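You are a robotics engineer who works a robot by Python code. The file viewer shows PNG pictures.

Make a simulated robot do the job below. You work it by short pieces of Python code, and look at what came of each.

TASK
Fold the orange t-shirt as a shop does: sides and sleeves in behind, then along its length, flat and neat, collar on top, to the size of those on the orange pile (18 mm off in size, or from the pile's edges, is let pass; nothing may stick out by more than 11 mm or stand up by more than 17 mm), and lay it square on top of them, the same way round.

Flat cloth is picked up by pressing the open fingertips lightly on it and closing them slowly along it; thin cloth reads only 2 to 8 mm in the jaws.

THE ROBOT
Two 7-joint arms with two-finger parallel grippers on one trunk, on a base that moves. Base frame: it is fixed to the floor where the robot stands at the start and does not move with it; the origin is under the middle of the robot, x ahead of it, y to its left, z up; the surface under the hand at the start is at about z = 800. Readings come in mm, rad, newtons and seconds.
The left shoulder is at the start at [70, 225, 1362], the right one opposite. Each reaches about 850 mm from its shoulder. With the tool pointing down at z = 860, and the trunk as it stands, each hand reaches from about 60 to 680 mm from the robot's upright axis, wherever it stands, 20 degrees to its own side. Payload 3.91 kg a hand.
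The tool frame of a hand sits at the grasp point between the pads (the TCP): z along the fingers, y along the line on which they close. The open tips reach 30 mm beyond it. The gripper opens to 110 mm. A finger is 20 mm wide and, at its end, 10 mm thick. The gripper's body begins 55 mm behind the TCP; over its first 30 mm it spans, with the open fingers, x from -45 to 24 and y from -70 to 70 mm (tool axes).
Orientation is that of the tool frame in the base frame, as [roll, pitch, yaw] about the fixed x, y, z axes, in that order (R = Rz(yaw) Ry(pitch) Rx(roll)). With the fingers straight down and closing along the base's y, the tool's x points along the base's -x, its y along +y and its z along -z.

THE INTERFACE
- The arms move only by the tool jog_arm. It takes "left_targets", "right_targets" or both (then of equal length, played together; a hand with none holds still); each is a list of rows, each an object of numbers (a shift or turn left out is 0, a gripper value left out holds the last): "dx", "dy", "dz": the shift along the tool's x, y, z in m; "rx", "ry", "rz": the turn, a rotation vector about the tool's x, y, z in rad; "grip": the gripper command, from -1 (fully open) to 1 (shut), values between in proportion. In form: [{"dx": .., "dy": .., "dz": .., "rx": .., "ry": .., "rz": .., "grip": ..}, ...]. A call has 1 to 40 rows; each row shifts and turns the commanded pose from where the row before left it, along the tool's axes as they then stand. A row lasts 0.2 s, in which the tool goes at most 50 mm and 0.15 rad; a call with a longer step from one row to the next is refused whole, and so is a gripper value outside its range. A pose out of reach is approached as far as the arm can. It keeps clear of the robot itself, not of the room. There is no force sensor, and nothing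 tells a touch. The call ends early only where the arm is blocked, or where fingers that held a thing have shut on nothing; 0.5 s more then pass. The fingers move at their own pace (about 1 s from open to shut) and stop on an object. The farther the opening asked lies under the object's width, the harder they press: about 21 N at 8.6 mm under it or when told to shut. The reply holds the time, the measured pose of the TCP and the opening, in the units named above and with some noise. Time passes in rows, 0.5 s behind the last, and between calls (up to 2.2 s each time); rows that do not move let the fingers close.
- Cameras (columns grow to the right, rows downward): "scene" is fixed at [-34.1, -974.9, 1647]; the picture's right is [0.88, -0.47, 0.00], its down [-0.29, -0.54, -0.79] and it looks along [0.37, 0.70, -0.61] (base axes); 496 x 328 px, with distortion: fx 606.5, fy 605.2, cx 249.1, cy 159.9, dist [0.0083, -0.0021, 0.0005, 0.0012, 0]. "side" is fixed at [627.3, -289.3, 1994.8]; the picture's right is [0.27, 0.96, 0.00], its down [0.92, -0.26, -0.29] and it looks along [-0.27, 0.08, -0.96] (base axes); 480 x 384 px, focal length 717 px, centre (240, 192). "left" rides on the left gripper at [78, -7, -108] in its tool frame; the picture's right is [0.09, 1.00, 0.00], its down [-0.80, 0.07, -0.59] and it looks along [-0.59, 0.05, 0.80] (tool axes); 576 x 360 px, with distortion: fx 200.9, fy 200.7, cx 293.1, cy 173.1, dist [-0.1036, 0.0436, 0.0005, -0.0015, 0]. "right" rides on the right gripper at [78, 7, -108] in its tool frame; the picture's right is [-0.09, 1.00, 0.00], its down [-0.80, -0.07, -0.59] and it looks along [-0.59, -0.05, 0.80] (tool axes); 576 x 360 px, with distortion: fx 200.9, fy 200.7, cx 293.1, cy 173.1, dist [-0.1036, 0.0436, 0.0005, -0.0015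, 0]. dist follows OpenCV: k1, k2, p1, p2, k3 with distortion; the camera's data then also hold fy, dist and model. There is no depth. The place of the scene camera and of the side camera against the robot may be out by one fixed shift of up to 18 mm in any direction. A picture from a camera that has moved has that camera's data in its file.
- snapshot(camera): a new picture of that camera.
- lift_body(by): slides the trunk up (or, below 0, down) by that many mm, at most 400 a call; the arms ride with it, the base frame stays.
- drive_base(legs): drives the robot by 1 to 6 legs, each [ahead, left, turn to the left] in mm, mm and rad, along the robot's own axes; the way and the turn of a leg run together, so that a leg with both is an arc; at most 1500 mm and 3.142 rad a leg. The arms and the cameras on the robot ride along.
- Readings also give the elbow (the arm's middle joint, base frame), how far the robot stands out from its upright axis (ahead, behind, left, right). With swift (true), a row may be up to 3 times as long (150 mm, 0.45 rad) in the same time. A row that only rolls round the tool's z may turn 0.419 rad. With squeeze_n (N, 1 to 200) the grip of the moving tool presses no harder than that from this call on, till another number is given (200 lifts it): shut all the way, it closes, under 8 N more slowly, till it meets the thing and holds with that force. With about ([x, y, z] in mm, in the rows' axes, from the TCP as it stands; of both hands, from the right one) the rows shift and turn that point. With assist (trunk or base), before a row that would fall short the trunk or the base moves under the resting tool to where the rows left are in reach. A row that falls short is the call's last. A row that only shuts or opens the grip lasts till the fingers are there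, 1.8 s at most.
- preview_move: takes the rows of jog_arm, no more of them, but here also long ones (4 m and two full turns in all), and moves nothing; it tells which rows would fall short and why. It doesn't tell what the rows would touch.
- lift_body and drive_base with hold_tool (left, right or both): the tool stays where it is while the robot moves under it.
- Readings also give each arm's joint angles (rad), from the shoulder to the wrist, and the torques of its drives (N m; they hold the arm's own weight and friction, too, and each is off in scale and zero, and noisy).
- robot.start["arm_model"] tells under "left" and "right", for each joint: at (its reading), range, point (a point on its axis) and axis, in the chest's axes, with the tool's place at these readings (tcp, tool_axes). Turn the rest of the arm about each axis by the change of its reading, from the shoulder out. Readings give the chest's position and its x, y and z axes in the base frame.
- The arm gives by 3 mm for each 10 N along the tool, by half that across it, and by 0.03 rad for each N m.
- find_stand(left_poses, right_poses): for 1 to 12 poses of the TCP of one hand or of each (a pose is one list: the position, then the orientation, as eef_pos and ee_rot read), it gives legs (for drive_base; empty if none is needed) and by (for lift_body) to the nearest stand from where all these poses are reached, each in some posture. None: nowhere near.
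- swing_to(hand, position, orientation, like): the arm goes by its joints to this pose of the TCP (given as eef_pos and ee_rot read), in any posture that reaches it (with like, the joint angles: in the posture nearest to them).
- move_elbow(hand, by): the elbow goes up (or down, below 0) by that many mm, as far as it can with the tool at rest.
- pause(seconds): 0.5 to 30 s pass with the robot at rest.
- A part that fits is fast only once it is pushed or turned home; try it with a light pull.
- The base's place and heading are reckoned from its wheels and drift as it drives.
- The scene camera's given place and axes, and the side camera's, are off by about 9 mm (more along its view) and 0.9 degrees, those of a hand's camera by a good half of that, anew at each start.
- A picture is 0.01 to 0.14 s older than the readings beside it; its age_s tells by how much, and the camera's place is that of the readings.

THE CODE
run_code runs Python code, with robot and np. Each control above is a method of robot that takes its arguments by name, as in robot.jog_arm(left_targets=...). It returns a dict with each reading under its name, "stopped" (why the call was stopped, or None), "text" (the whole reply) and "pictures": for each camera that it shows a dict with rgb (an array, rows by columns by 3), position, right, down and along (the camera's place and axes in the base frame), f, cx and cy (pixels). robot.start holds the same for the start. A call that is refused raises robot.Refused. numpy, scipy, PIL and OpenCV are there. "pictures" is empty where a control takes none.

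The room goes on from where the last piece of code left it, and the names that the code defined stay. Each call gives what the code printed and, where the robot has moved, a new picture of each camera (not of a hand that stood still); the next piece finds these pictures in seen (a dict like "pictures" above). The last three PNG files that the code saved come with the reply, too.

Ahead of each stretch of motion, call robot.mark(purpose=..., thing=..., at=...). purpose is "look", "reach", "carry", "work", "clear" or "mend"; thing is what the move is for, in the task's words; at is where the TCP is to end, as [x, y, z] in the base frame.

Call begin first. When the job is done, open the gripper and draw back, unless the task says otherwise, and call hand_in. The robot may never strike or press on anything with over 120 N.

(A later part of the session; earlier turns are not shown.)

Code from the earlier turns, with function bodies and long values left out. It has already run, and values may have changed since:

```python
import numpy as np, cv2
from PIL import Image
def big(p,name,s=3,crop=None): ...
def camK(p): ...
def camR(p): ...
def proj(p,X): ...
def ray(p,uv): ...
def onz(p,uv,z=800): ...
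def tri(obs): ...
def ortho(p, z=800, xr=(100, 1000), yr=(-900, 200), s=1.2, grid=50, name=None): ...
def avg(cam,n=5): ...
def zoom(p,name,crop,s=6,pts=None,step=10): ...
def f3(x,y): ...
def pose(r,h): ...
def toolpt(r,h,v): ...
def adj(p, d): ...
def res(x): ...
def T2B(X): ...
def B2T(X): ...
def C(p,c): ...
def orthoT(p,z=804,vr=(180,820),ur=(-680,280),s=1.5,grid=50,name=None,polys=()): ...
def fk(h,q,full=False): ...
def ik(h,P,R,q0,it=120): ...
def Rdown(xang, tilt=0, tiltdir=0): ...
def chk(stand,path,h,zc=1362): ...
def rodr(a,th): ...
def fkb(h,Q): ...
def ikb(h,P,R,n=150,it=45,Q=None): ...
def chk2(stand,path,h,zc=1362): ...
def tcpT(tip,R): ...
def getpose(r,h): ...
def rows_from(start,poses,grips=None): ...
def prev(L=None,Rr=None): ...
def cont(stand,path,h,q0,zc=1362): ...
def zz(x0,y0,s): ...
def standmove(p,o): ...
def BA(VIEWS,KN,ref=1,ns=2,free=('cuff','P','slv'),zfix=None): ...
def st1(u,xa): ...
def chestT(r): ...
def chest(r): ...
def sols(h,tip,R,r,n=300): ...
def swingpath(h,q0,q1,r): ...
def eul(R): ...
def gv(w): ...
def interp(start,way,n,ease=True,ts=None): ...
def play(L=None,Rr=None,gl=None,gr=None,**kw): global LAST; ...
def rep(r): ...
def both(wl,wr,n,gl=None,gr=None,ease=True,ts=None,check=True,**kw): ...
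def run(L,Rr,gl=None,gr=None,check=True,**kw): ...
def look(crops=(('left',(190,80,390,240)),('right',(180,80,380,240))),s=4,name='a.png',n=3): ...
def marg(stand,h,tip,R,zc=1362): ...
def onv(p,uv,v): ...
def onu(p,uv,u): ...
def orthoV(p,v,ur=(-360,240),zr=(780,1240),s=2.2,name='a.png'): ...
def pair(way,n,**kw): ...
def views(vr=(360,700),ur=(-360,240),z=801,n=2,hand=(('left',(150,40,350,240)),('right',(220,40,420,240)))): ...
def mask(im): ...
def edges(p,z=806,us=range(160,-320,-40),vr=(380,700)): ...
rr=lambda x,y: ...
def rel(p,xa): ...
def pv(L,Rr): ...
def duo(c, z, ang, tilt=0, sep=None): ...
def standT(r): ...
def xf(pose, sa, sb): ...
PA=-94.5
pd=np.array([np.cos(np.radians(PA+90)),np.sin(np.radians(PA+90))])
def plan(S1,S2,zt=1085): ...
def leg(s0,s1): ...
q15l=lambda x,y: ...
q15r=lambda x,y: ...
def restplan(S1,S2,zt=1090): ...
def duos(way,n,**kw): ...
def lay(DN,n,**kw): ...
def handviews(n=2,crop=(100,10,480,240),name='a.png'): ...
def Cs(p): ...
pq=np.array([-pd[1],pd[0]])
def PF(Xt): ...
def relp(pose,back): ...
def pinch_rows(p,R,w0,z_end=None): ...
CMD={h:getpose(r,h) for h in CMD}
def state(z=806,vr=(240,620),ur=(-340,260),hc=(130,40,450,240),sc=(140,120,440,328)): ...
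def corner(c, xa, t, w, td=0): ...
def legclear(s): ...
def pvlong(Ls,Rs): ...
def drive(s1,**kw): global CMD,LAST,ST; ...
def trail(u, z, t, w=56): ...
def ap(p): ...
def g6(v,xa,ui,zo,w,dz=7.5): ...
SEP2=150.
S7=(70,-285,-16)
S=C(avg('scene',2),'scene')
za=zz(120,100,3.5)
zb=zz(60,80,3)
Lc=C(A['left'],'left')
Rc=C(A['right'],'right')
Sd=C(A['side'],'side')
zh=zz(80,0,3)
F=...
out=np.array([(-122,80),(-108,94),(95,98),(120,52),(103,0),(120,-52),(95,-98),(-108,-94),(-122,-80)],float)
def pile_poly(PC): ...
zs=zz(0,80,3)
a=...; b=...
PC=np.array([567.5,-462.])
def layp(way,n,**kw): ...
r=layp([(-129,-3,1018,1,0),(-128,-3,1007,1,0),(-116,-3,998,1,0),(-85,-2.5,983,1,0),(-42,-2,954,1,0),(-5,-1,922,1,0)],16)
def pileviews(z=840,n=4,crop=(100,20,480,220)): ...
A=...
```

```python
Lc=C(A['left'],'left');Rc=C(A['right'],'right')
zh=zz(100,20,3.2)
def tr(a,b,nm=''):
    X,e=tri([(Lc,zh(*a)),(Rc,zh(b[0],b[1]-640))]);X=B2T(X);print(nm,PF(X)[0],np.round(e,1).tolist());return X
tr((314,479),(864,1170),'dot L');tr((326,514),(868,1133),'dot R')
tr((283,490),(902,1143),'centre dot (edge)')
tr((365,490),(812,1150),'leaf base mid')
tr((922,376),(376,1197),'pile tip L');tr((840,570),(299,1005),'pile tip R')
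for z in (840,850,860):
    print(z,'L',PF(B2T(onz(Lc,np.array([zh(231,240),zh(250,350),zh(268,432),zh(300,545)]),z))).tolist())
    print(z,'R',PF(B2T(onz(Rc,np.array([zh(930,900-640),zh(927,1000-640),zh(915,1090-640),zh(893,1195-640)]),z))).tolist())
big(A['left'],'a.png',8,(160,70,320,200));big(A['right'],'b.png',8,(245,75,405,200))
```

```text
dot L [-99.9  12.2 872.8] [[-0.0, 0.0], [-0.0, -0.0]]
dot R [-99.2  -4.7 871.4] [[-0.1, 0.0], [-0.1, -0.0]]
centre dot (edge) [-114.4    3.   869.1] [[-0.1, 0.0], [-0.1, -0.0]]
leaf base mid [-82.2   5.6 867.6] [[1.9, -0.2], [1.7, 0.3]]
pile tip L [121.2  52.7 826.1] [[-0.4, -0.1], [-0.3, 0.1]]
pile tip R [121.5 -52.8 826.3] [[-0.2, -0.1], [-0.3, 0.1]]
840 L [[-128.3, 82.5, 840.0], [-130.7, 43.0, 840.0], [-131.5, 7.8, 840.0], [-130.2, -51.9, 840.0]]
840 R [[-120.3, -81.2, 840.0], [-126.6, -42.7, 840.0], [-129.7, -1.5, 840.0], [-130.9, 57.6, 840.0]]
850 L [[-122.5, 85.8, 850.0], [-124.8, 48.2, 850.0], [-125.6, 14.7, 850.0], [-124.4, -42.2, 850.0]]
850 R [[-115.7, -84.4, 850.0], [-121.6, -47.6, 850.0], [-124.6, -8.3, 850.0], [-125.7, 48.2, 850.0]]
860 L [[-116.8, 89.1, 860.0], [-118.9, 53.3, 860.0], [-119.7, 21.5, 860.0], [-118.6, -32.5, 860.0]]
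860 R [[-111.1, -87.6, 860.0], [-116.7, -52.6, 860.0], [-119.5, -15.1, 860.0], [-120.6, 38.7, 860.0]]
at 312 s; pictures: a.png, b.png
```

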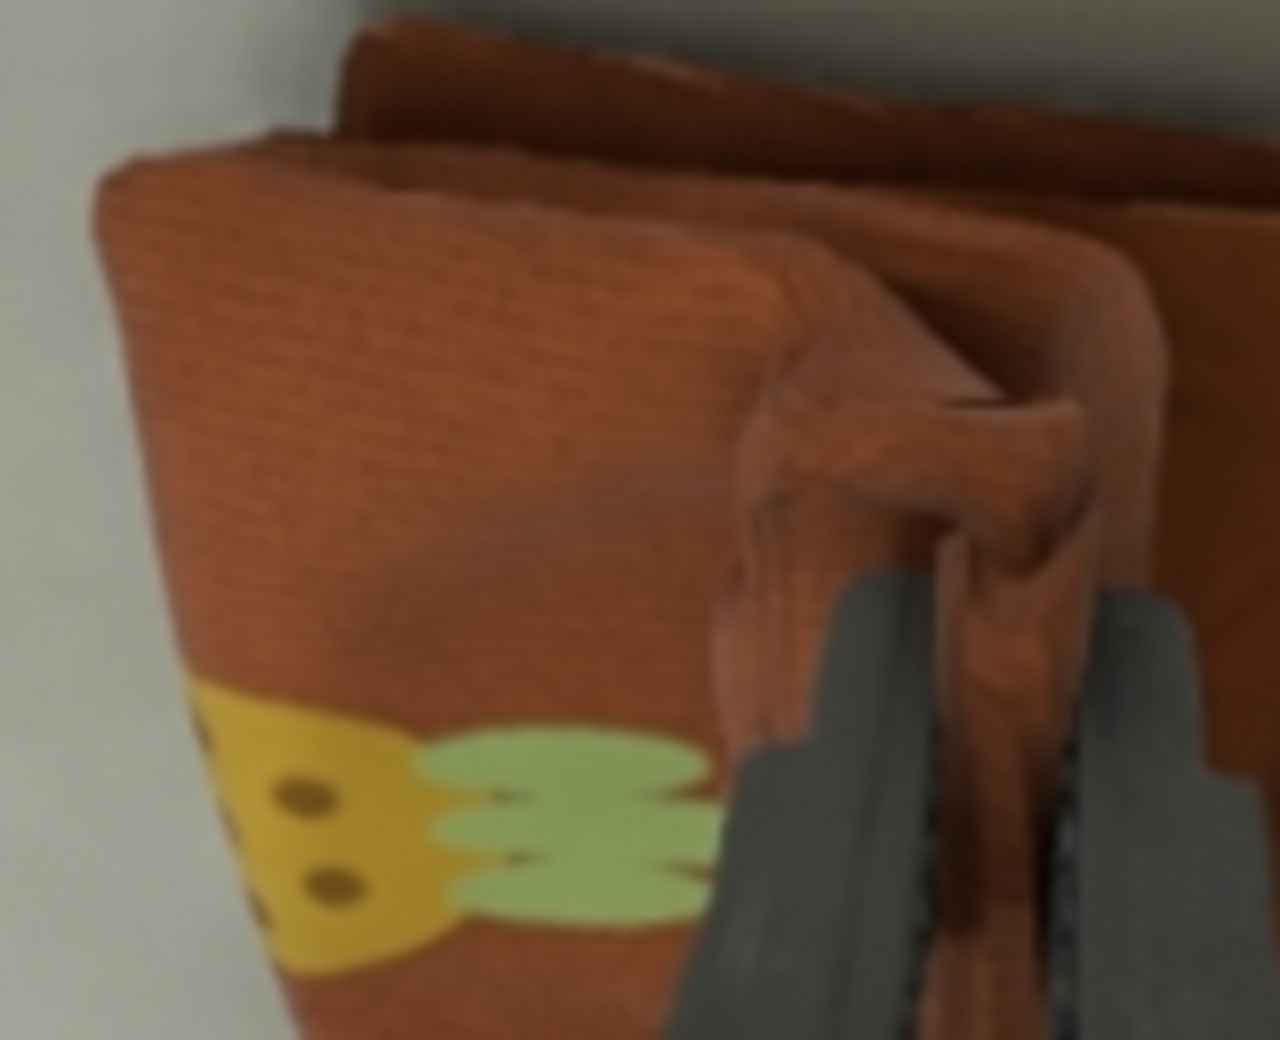

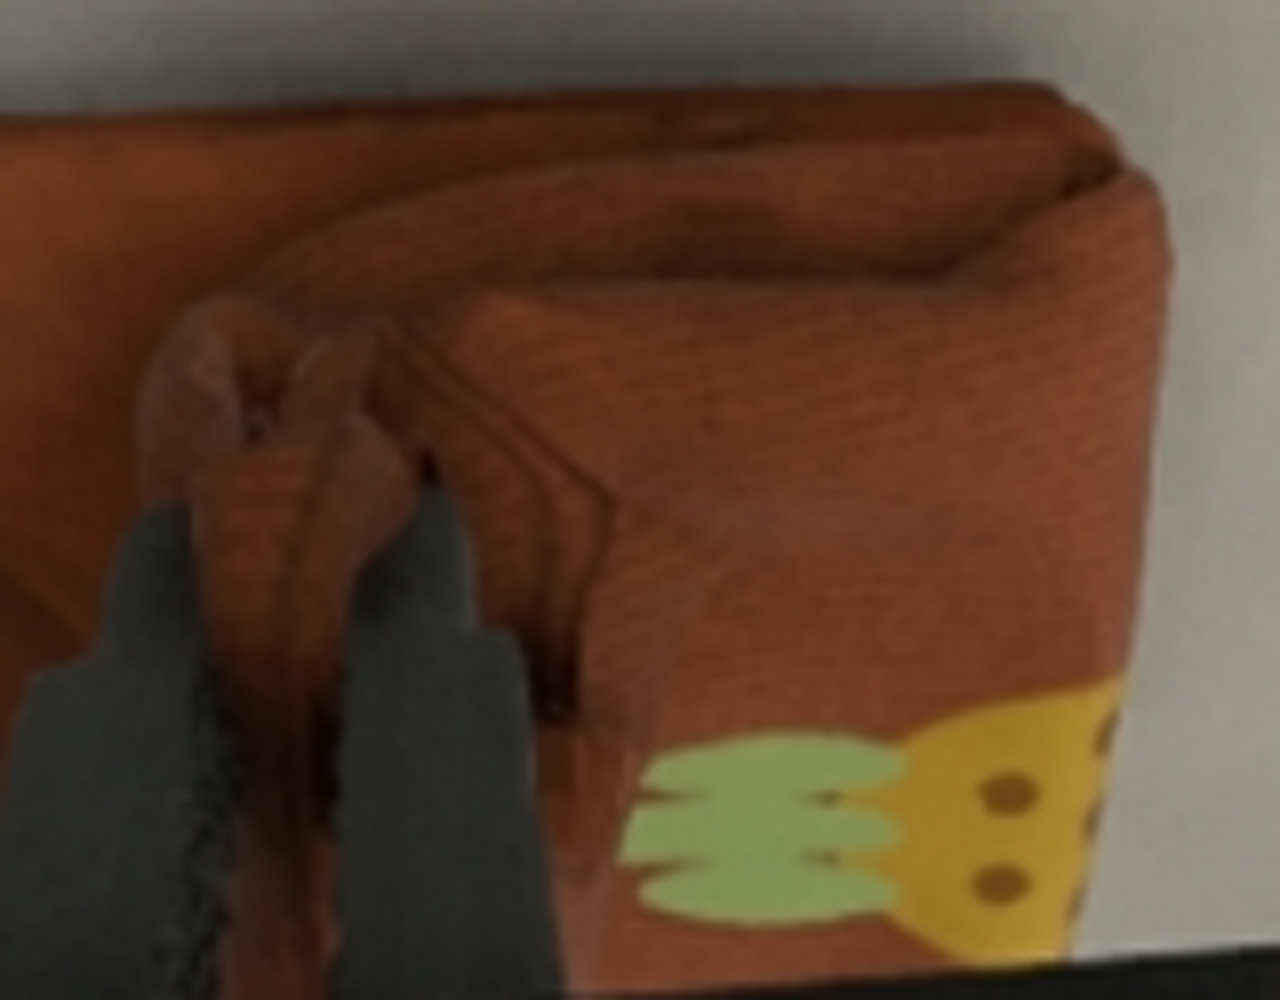

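```python
r=layp([(13,-.5,898,1,0),(26,0,874,1,0),(30,0,858,1,0)],8)
if r: A=pileviews(z=850,crop=(80,40,500,220))
```

```text
left [ 602.8 -390.1  860.1] err [ 0.8 -0.6  2.1] [-0. -0. -0.] w 9.6 tq [24.12, -0.62, 4.33, -1.66, -0.23, -0.2, 0.0]
right [ 594.6 -539.2  860.1] err [1.7 0.1 2.1] [ 0.1 -0.3  0. ] w 10.7 tq [15.24, -0.85, 3.44, -2.91, 0.09, 0.06, 0.02]
at 315 s; pictures: scene, right, left, side, a.png, b.png, c.png
```

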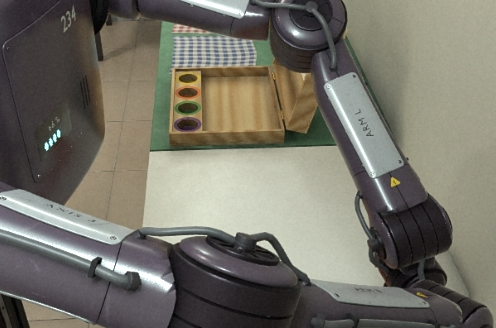

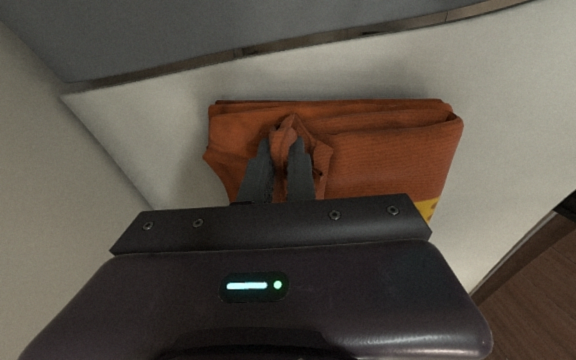

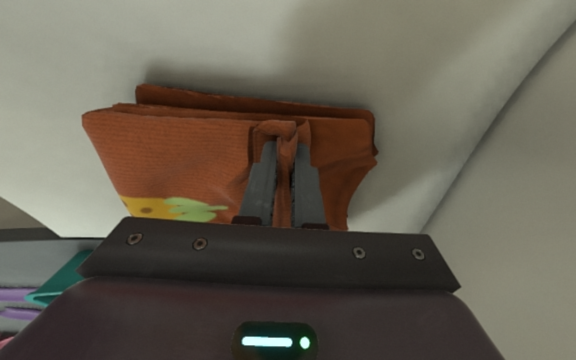

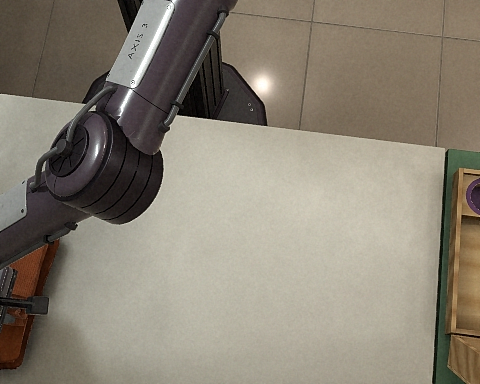

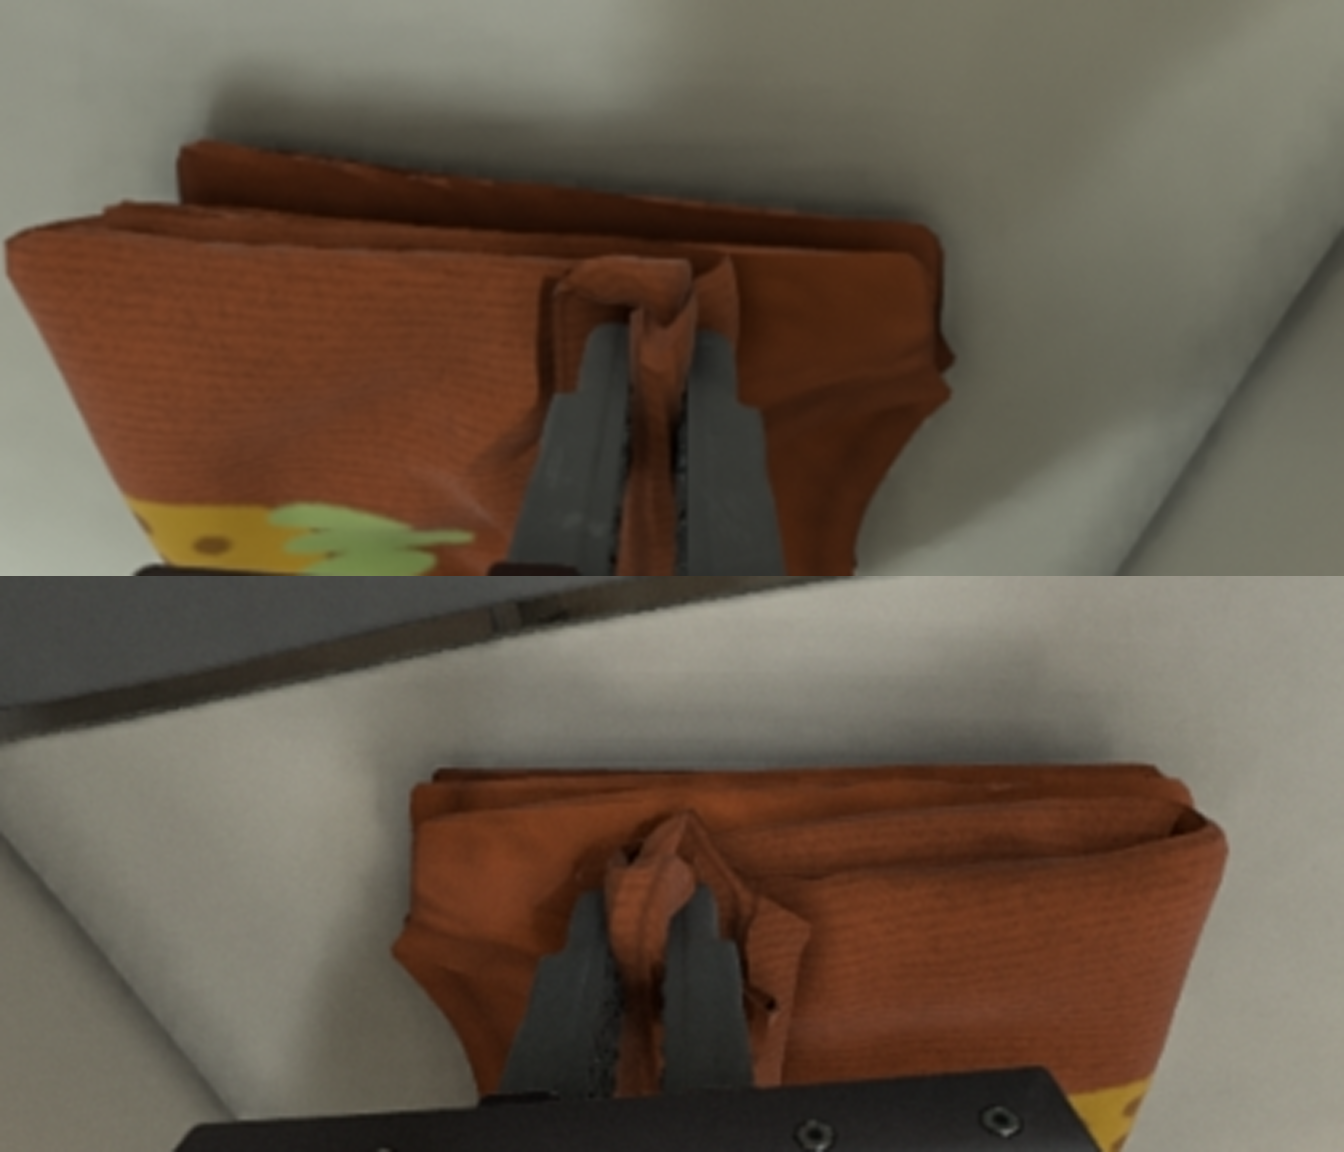

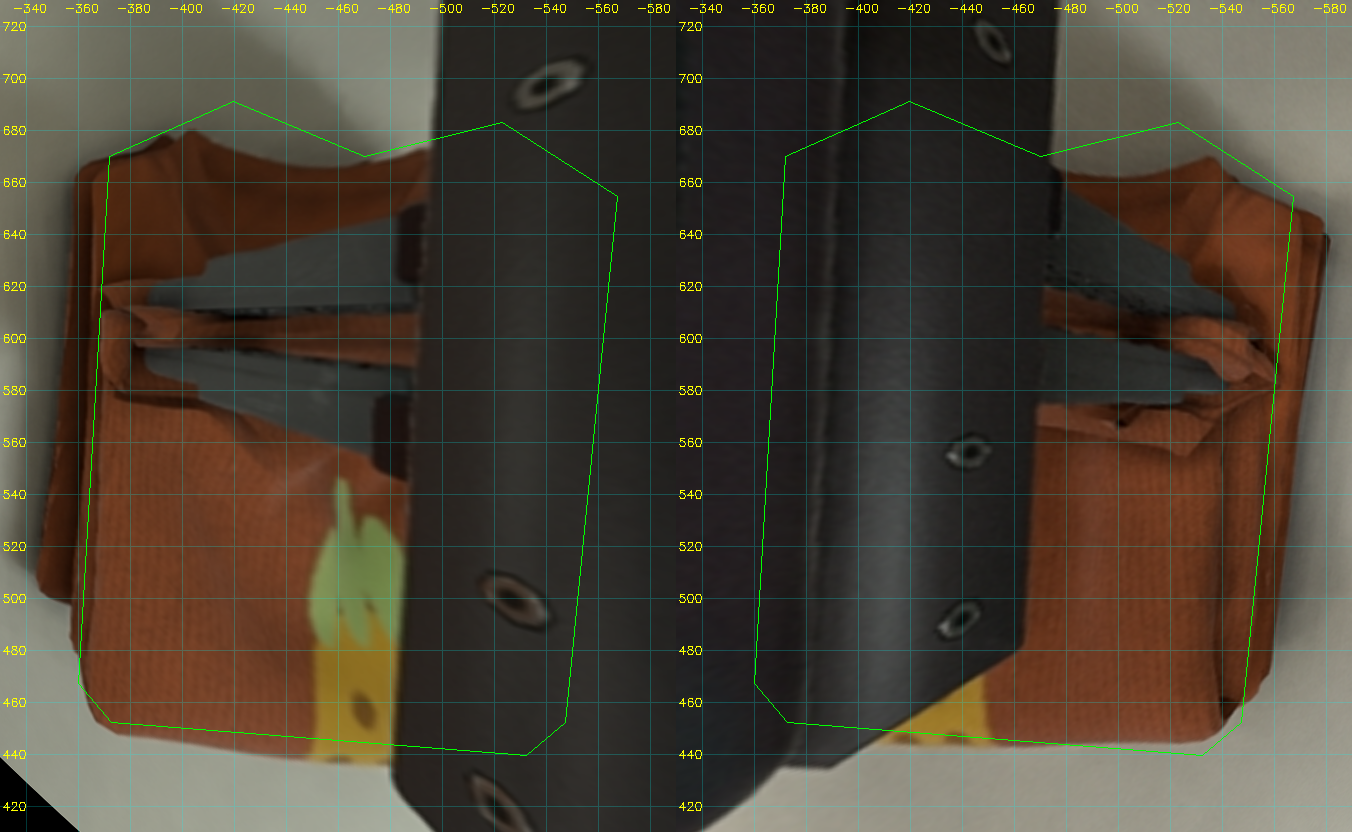

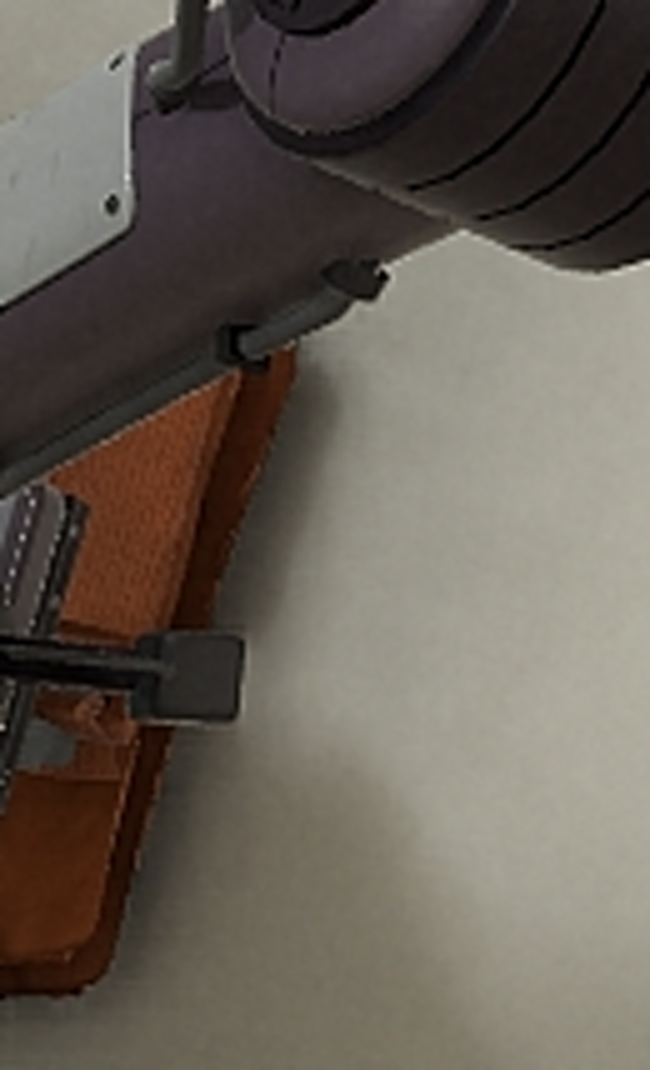

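```python
robot.mark(purpose='mend',thing='orange t-shirt: lay it again 30 mm nearer on the pile',at=[float(x) for x in T2B(np.r_[PC+pd*15+pq*75,895.])])
r=layp([(26,0,878,1,0),(2,-1,925,1,0),(-50,-2,972,1,0),(-112,-3,1006,1,0),(-150,-3.5,1019,1,0),(-163,-3.5,1017,1,0)],16)
if r: A=pileviews(z=850,crop=(80,20,500,220))
```

```text
left [ 408.8 -378.7 1017.3] err [-0.5 -0.9  0.3] [ 0.1  0.1 -0. ] w 9.6 tq [20.09, 1.34, 6.55, -0.68, -0.25, -0.04, -0.03]
right [ 399.5 -528.4 1016.9] err [-0.7 -0.9 -0.1] [ 0.1 -0.2  0. ] w 10.7 tq [11.96, -0.61, 6.1, -1.61, -0.18, -0.01, 0.01]
at 321 s; pictures: scene, right, left, side, a.png, b.png, c.png
```

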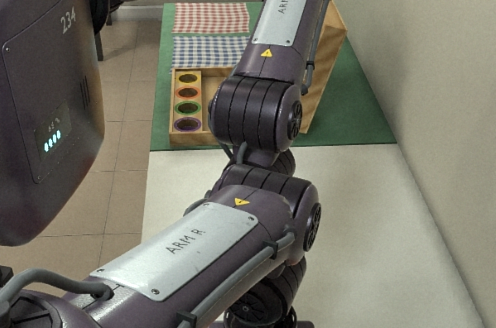

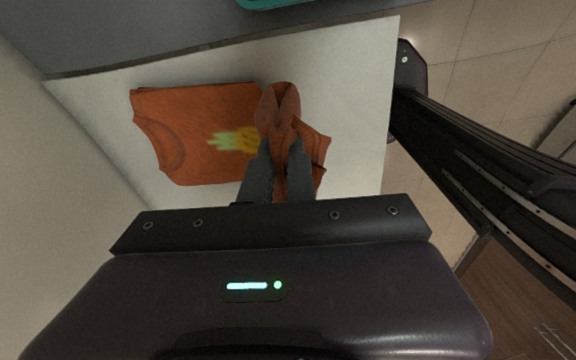

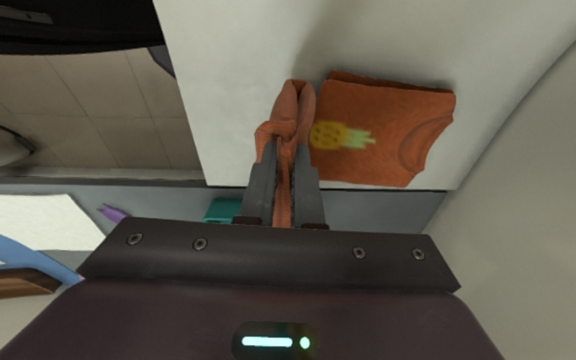

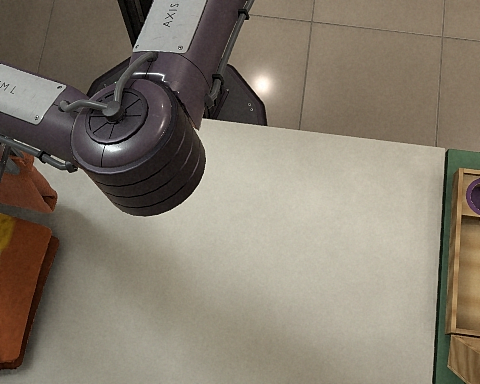

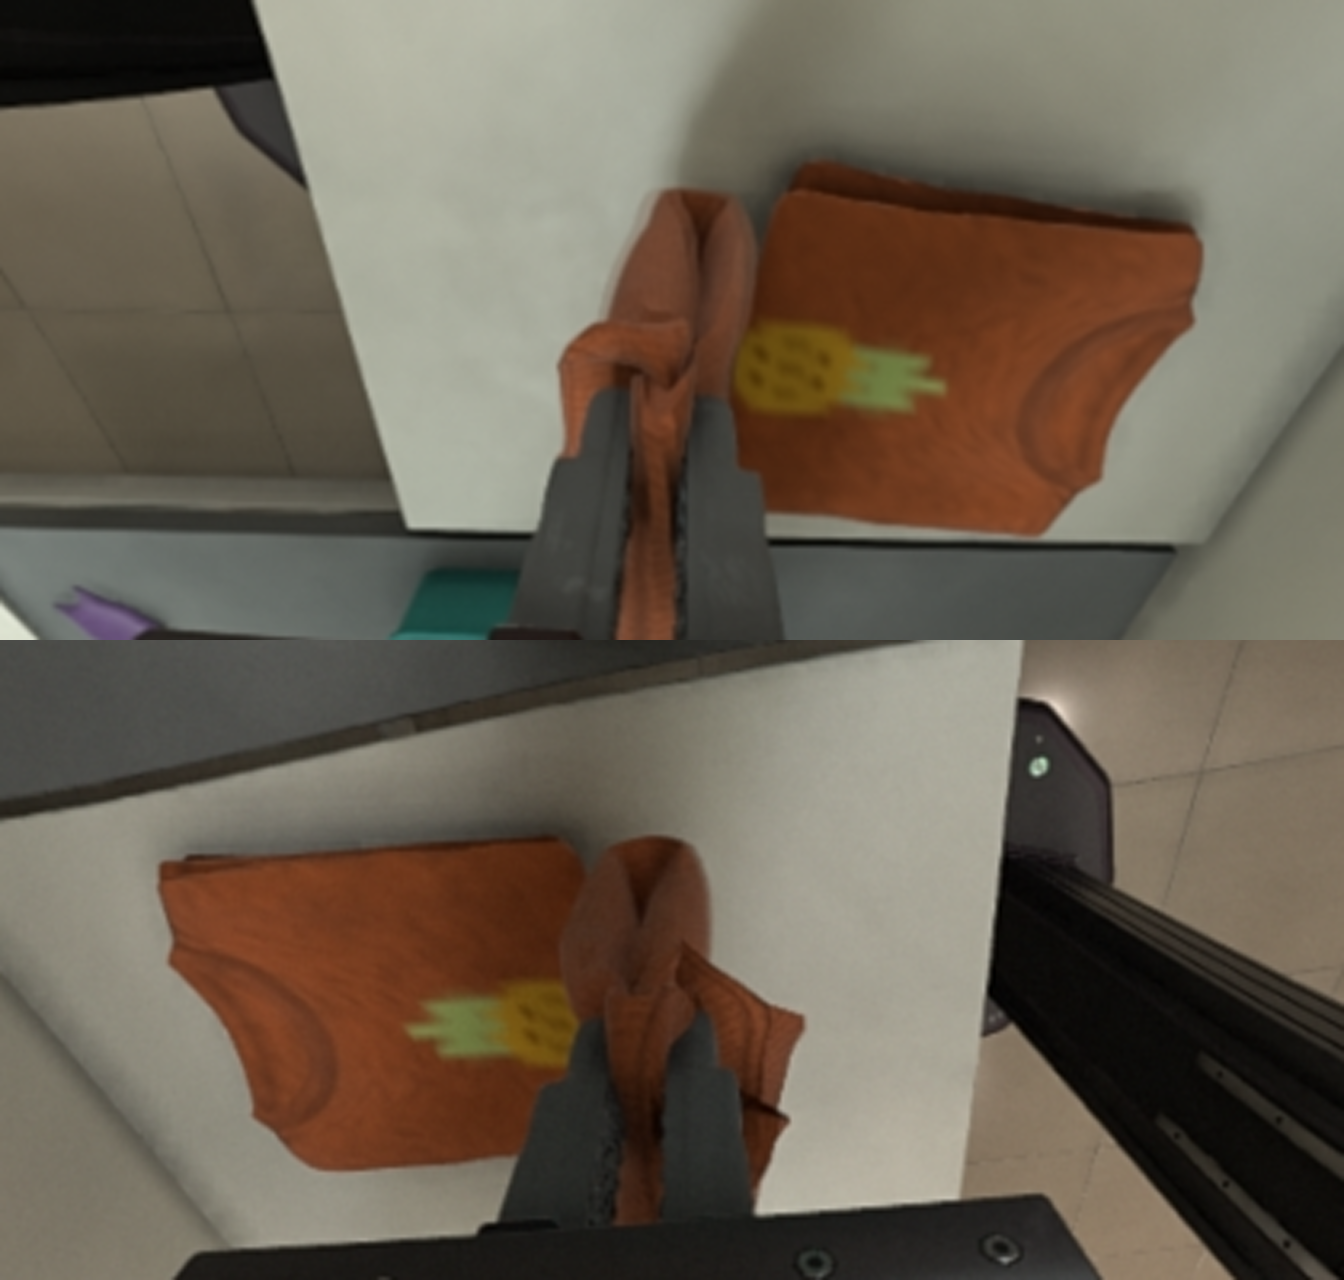

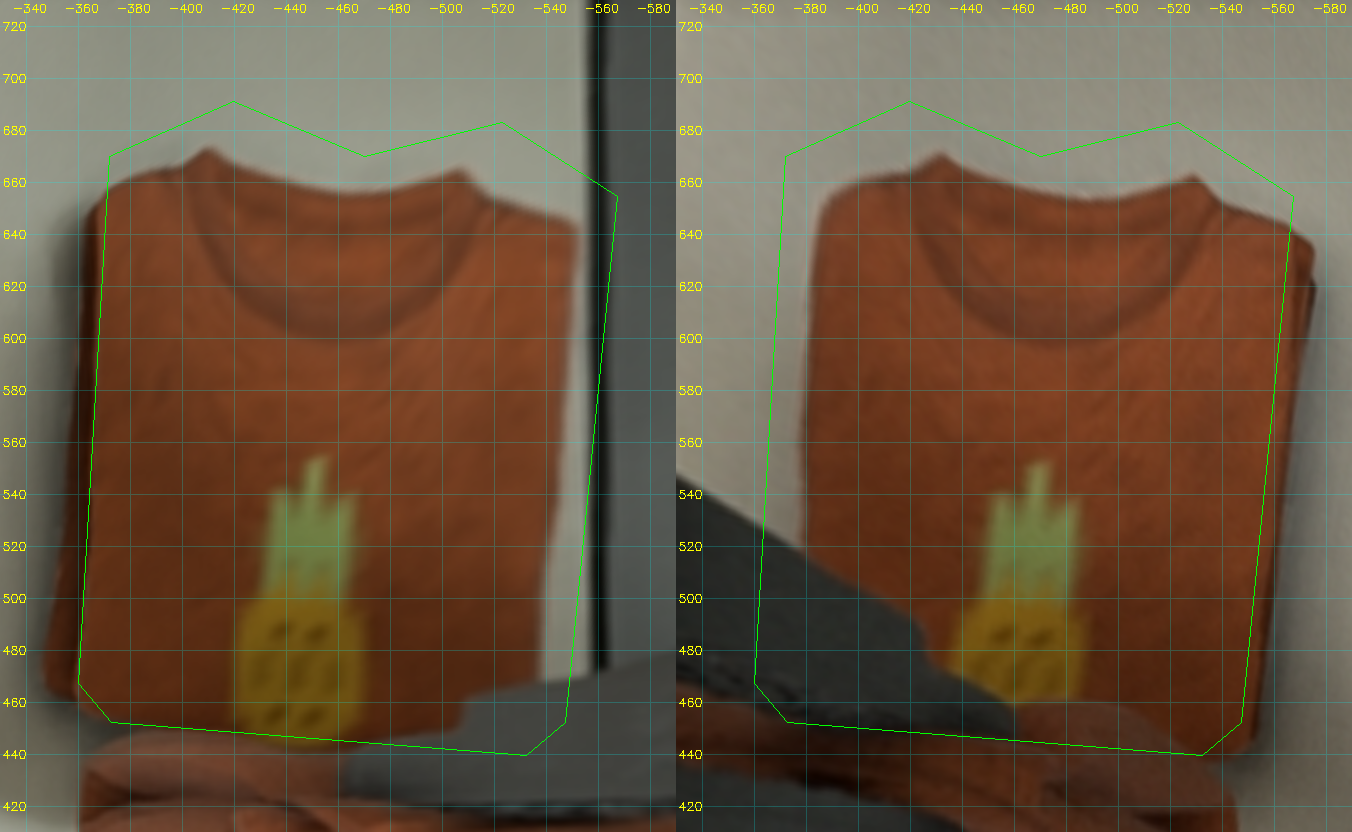

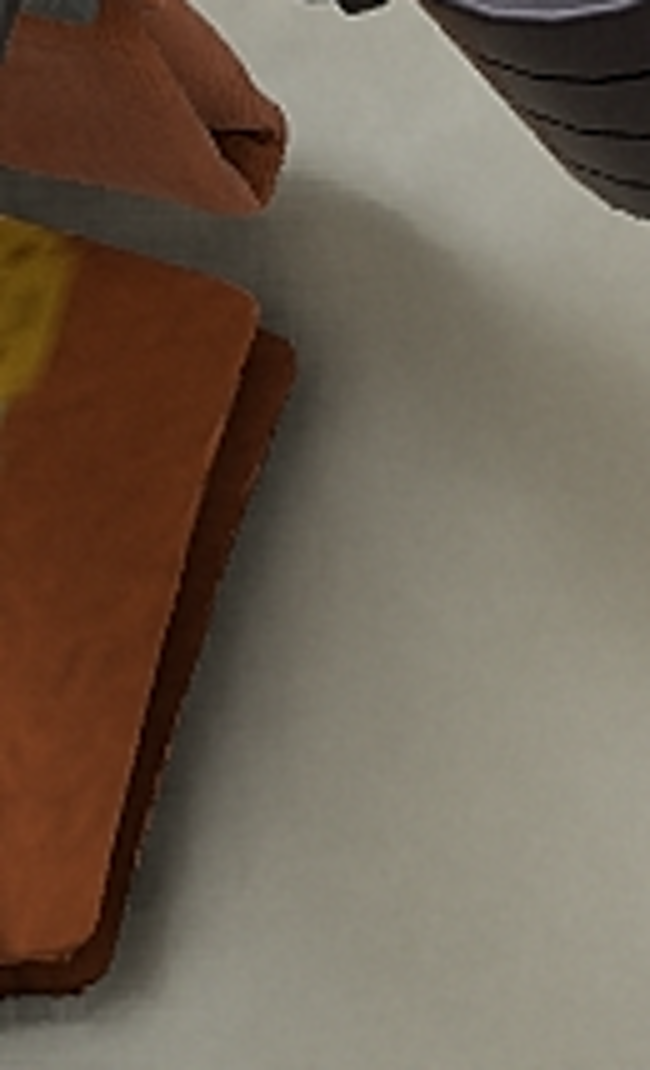

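```python
r=layp([(-158,-3.5,1003,1,0),(-145,-3.5,990,1,0),(-118,-3.5,986,1,0),(-80,-3,977,1,0),(-42,-2.5,956,1,0),(-13,-2,924,1,0),(6,-1,890,1,0),(15,-.5,866,1,0)],20)
if r: A=pileviews(z=850,crop=(60,40,500,220))
```

```text
left [ 586.7 -389.5  865.9] err [-0.2 -0.7 -0.1] [ 0.   0.1 -0. ] w 9.6 tq [26.7, -0.84, 4.84, -1.34, -0.12, -0.37, 0.03]
right [ 578.3 -538.   866.5] err [0.5 0.5 0.5] [ 0.1 -0.2  0. ] w 10.7 tq [16.78, 0.64, 5.07, -2.19, 0.04, -0.1, 0.14]
at 329 s; pictures: scene, right, left, side, a.png, b.png, c.png
```

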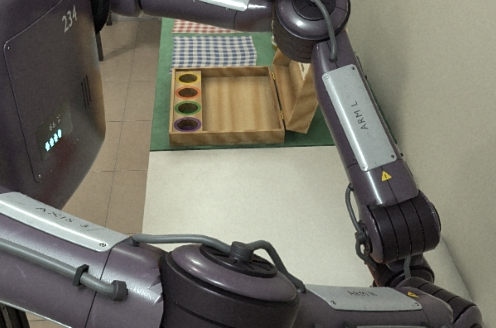

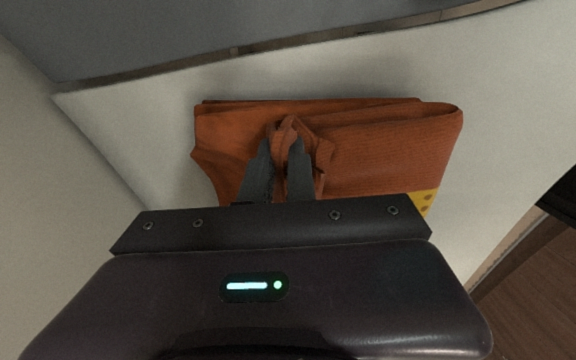

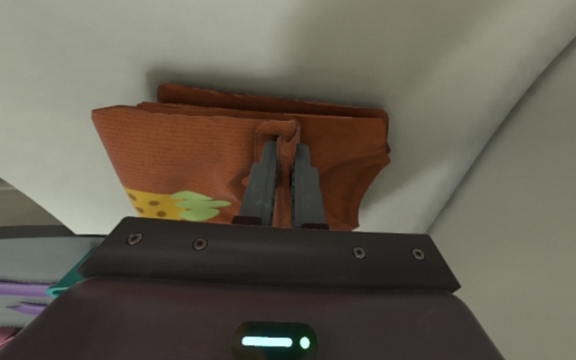

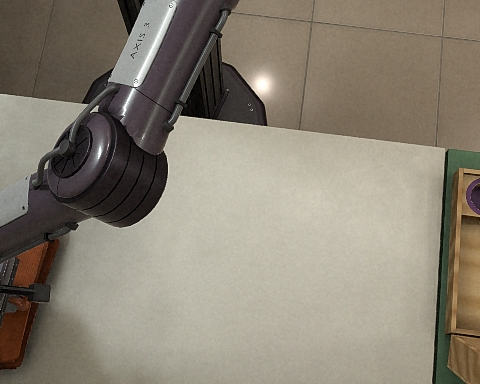

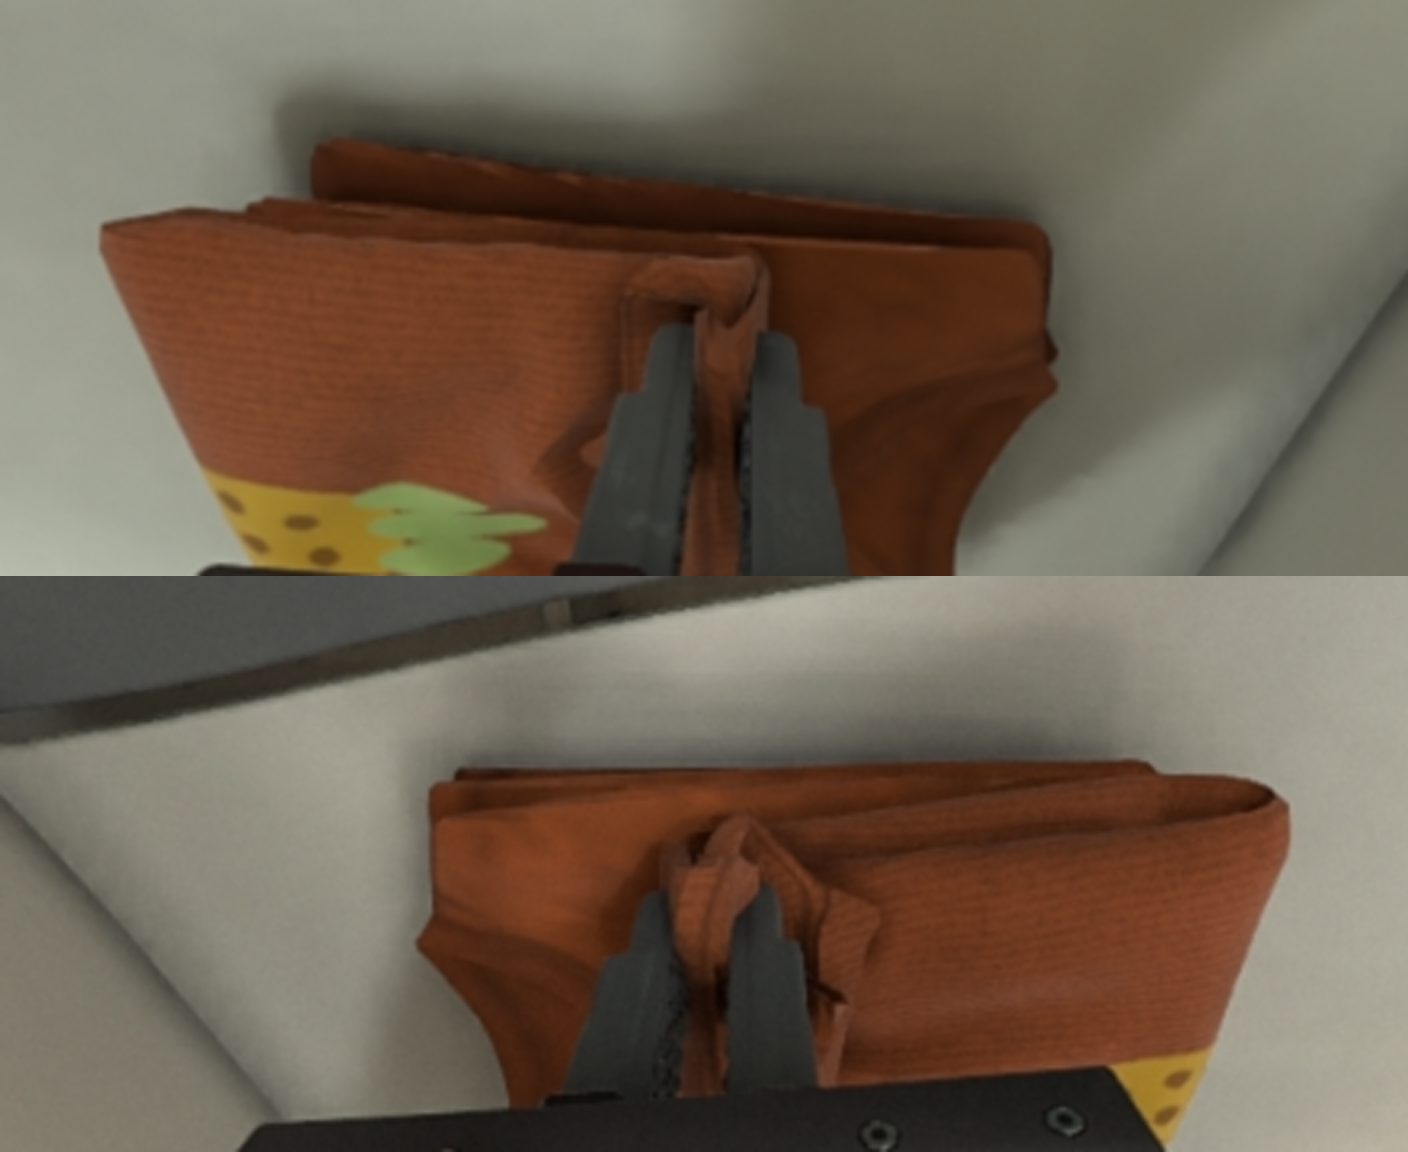

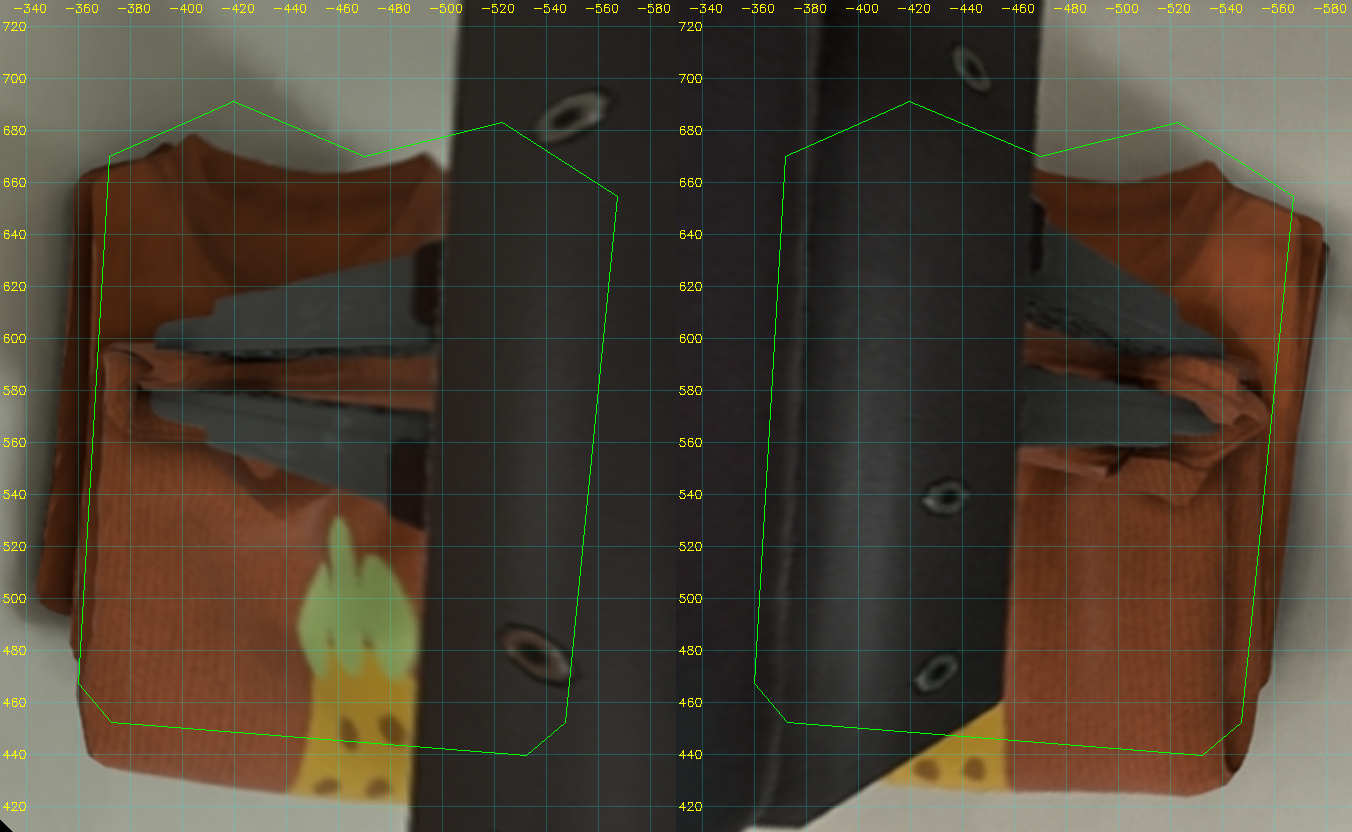

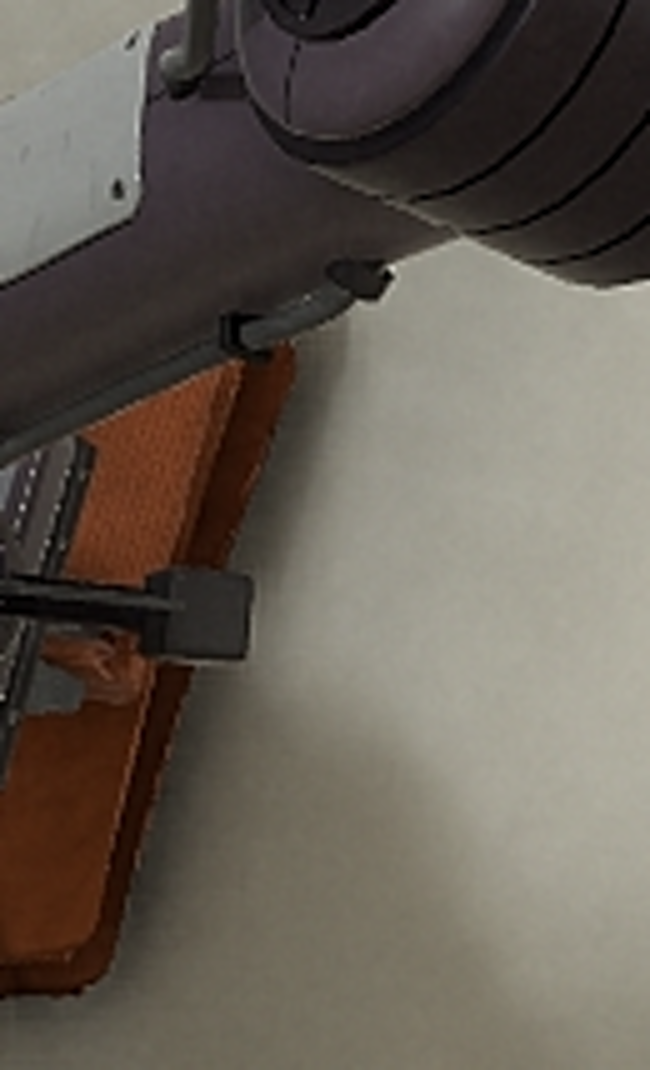

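```python
robot.mark(purpose='work',thing='orange t-shirt: let go and smooth the collar end out flat',at=[float(x) for x in T2B(np.r_[PC+pd*110+pq*75,885.])])
g=[16,22,30,38,46,46,46];aa=[16,19,22.5,26.5,30.5,34,35]
P=[duo(PC+pd*a+pq*-.5,866+.3*i,PA+1,0,SEP2) for i,a in enumerate(aa)]
r=run([p[0] for p in P],[p[1] for p in P],g,g)
if r:
    A=pileviews(z=850,crop=(160,70,420,220))
    Image.fromarray(np.vstack([cv2.resize(A[c]['rgb'][90:215,190:390],None,fx=6,fy=6,interpolation=cv2.INTER_CUBIC) for c in ('left','right')])).save('a.png')
```

```text
left [ 606.6 -391.4  867. ] err [-0.4 -1.  -0.8] [ 0.1  0.1 -0. ] w 46.2 tq [28.52, -0.39, 5.54, -1.28, -0.09, -0.3, 0.07]
right [ 598.1 -540.3  867.4] err [ 0.3 -0.2 -0.4] [0.  0.1 0.1] w 46.2 tq [18.34, 0.32, 4.31, -3.03, 0.18, -0.17, 0.07]
at 333 s; pictures: scene, right, left, side, b.png, c.png, a.png
```

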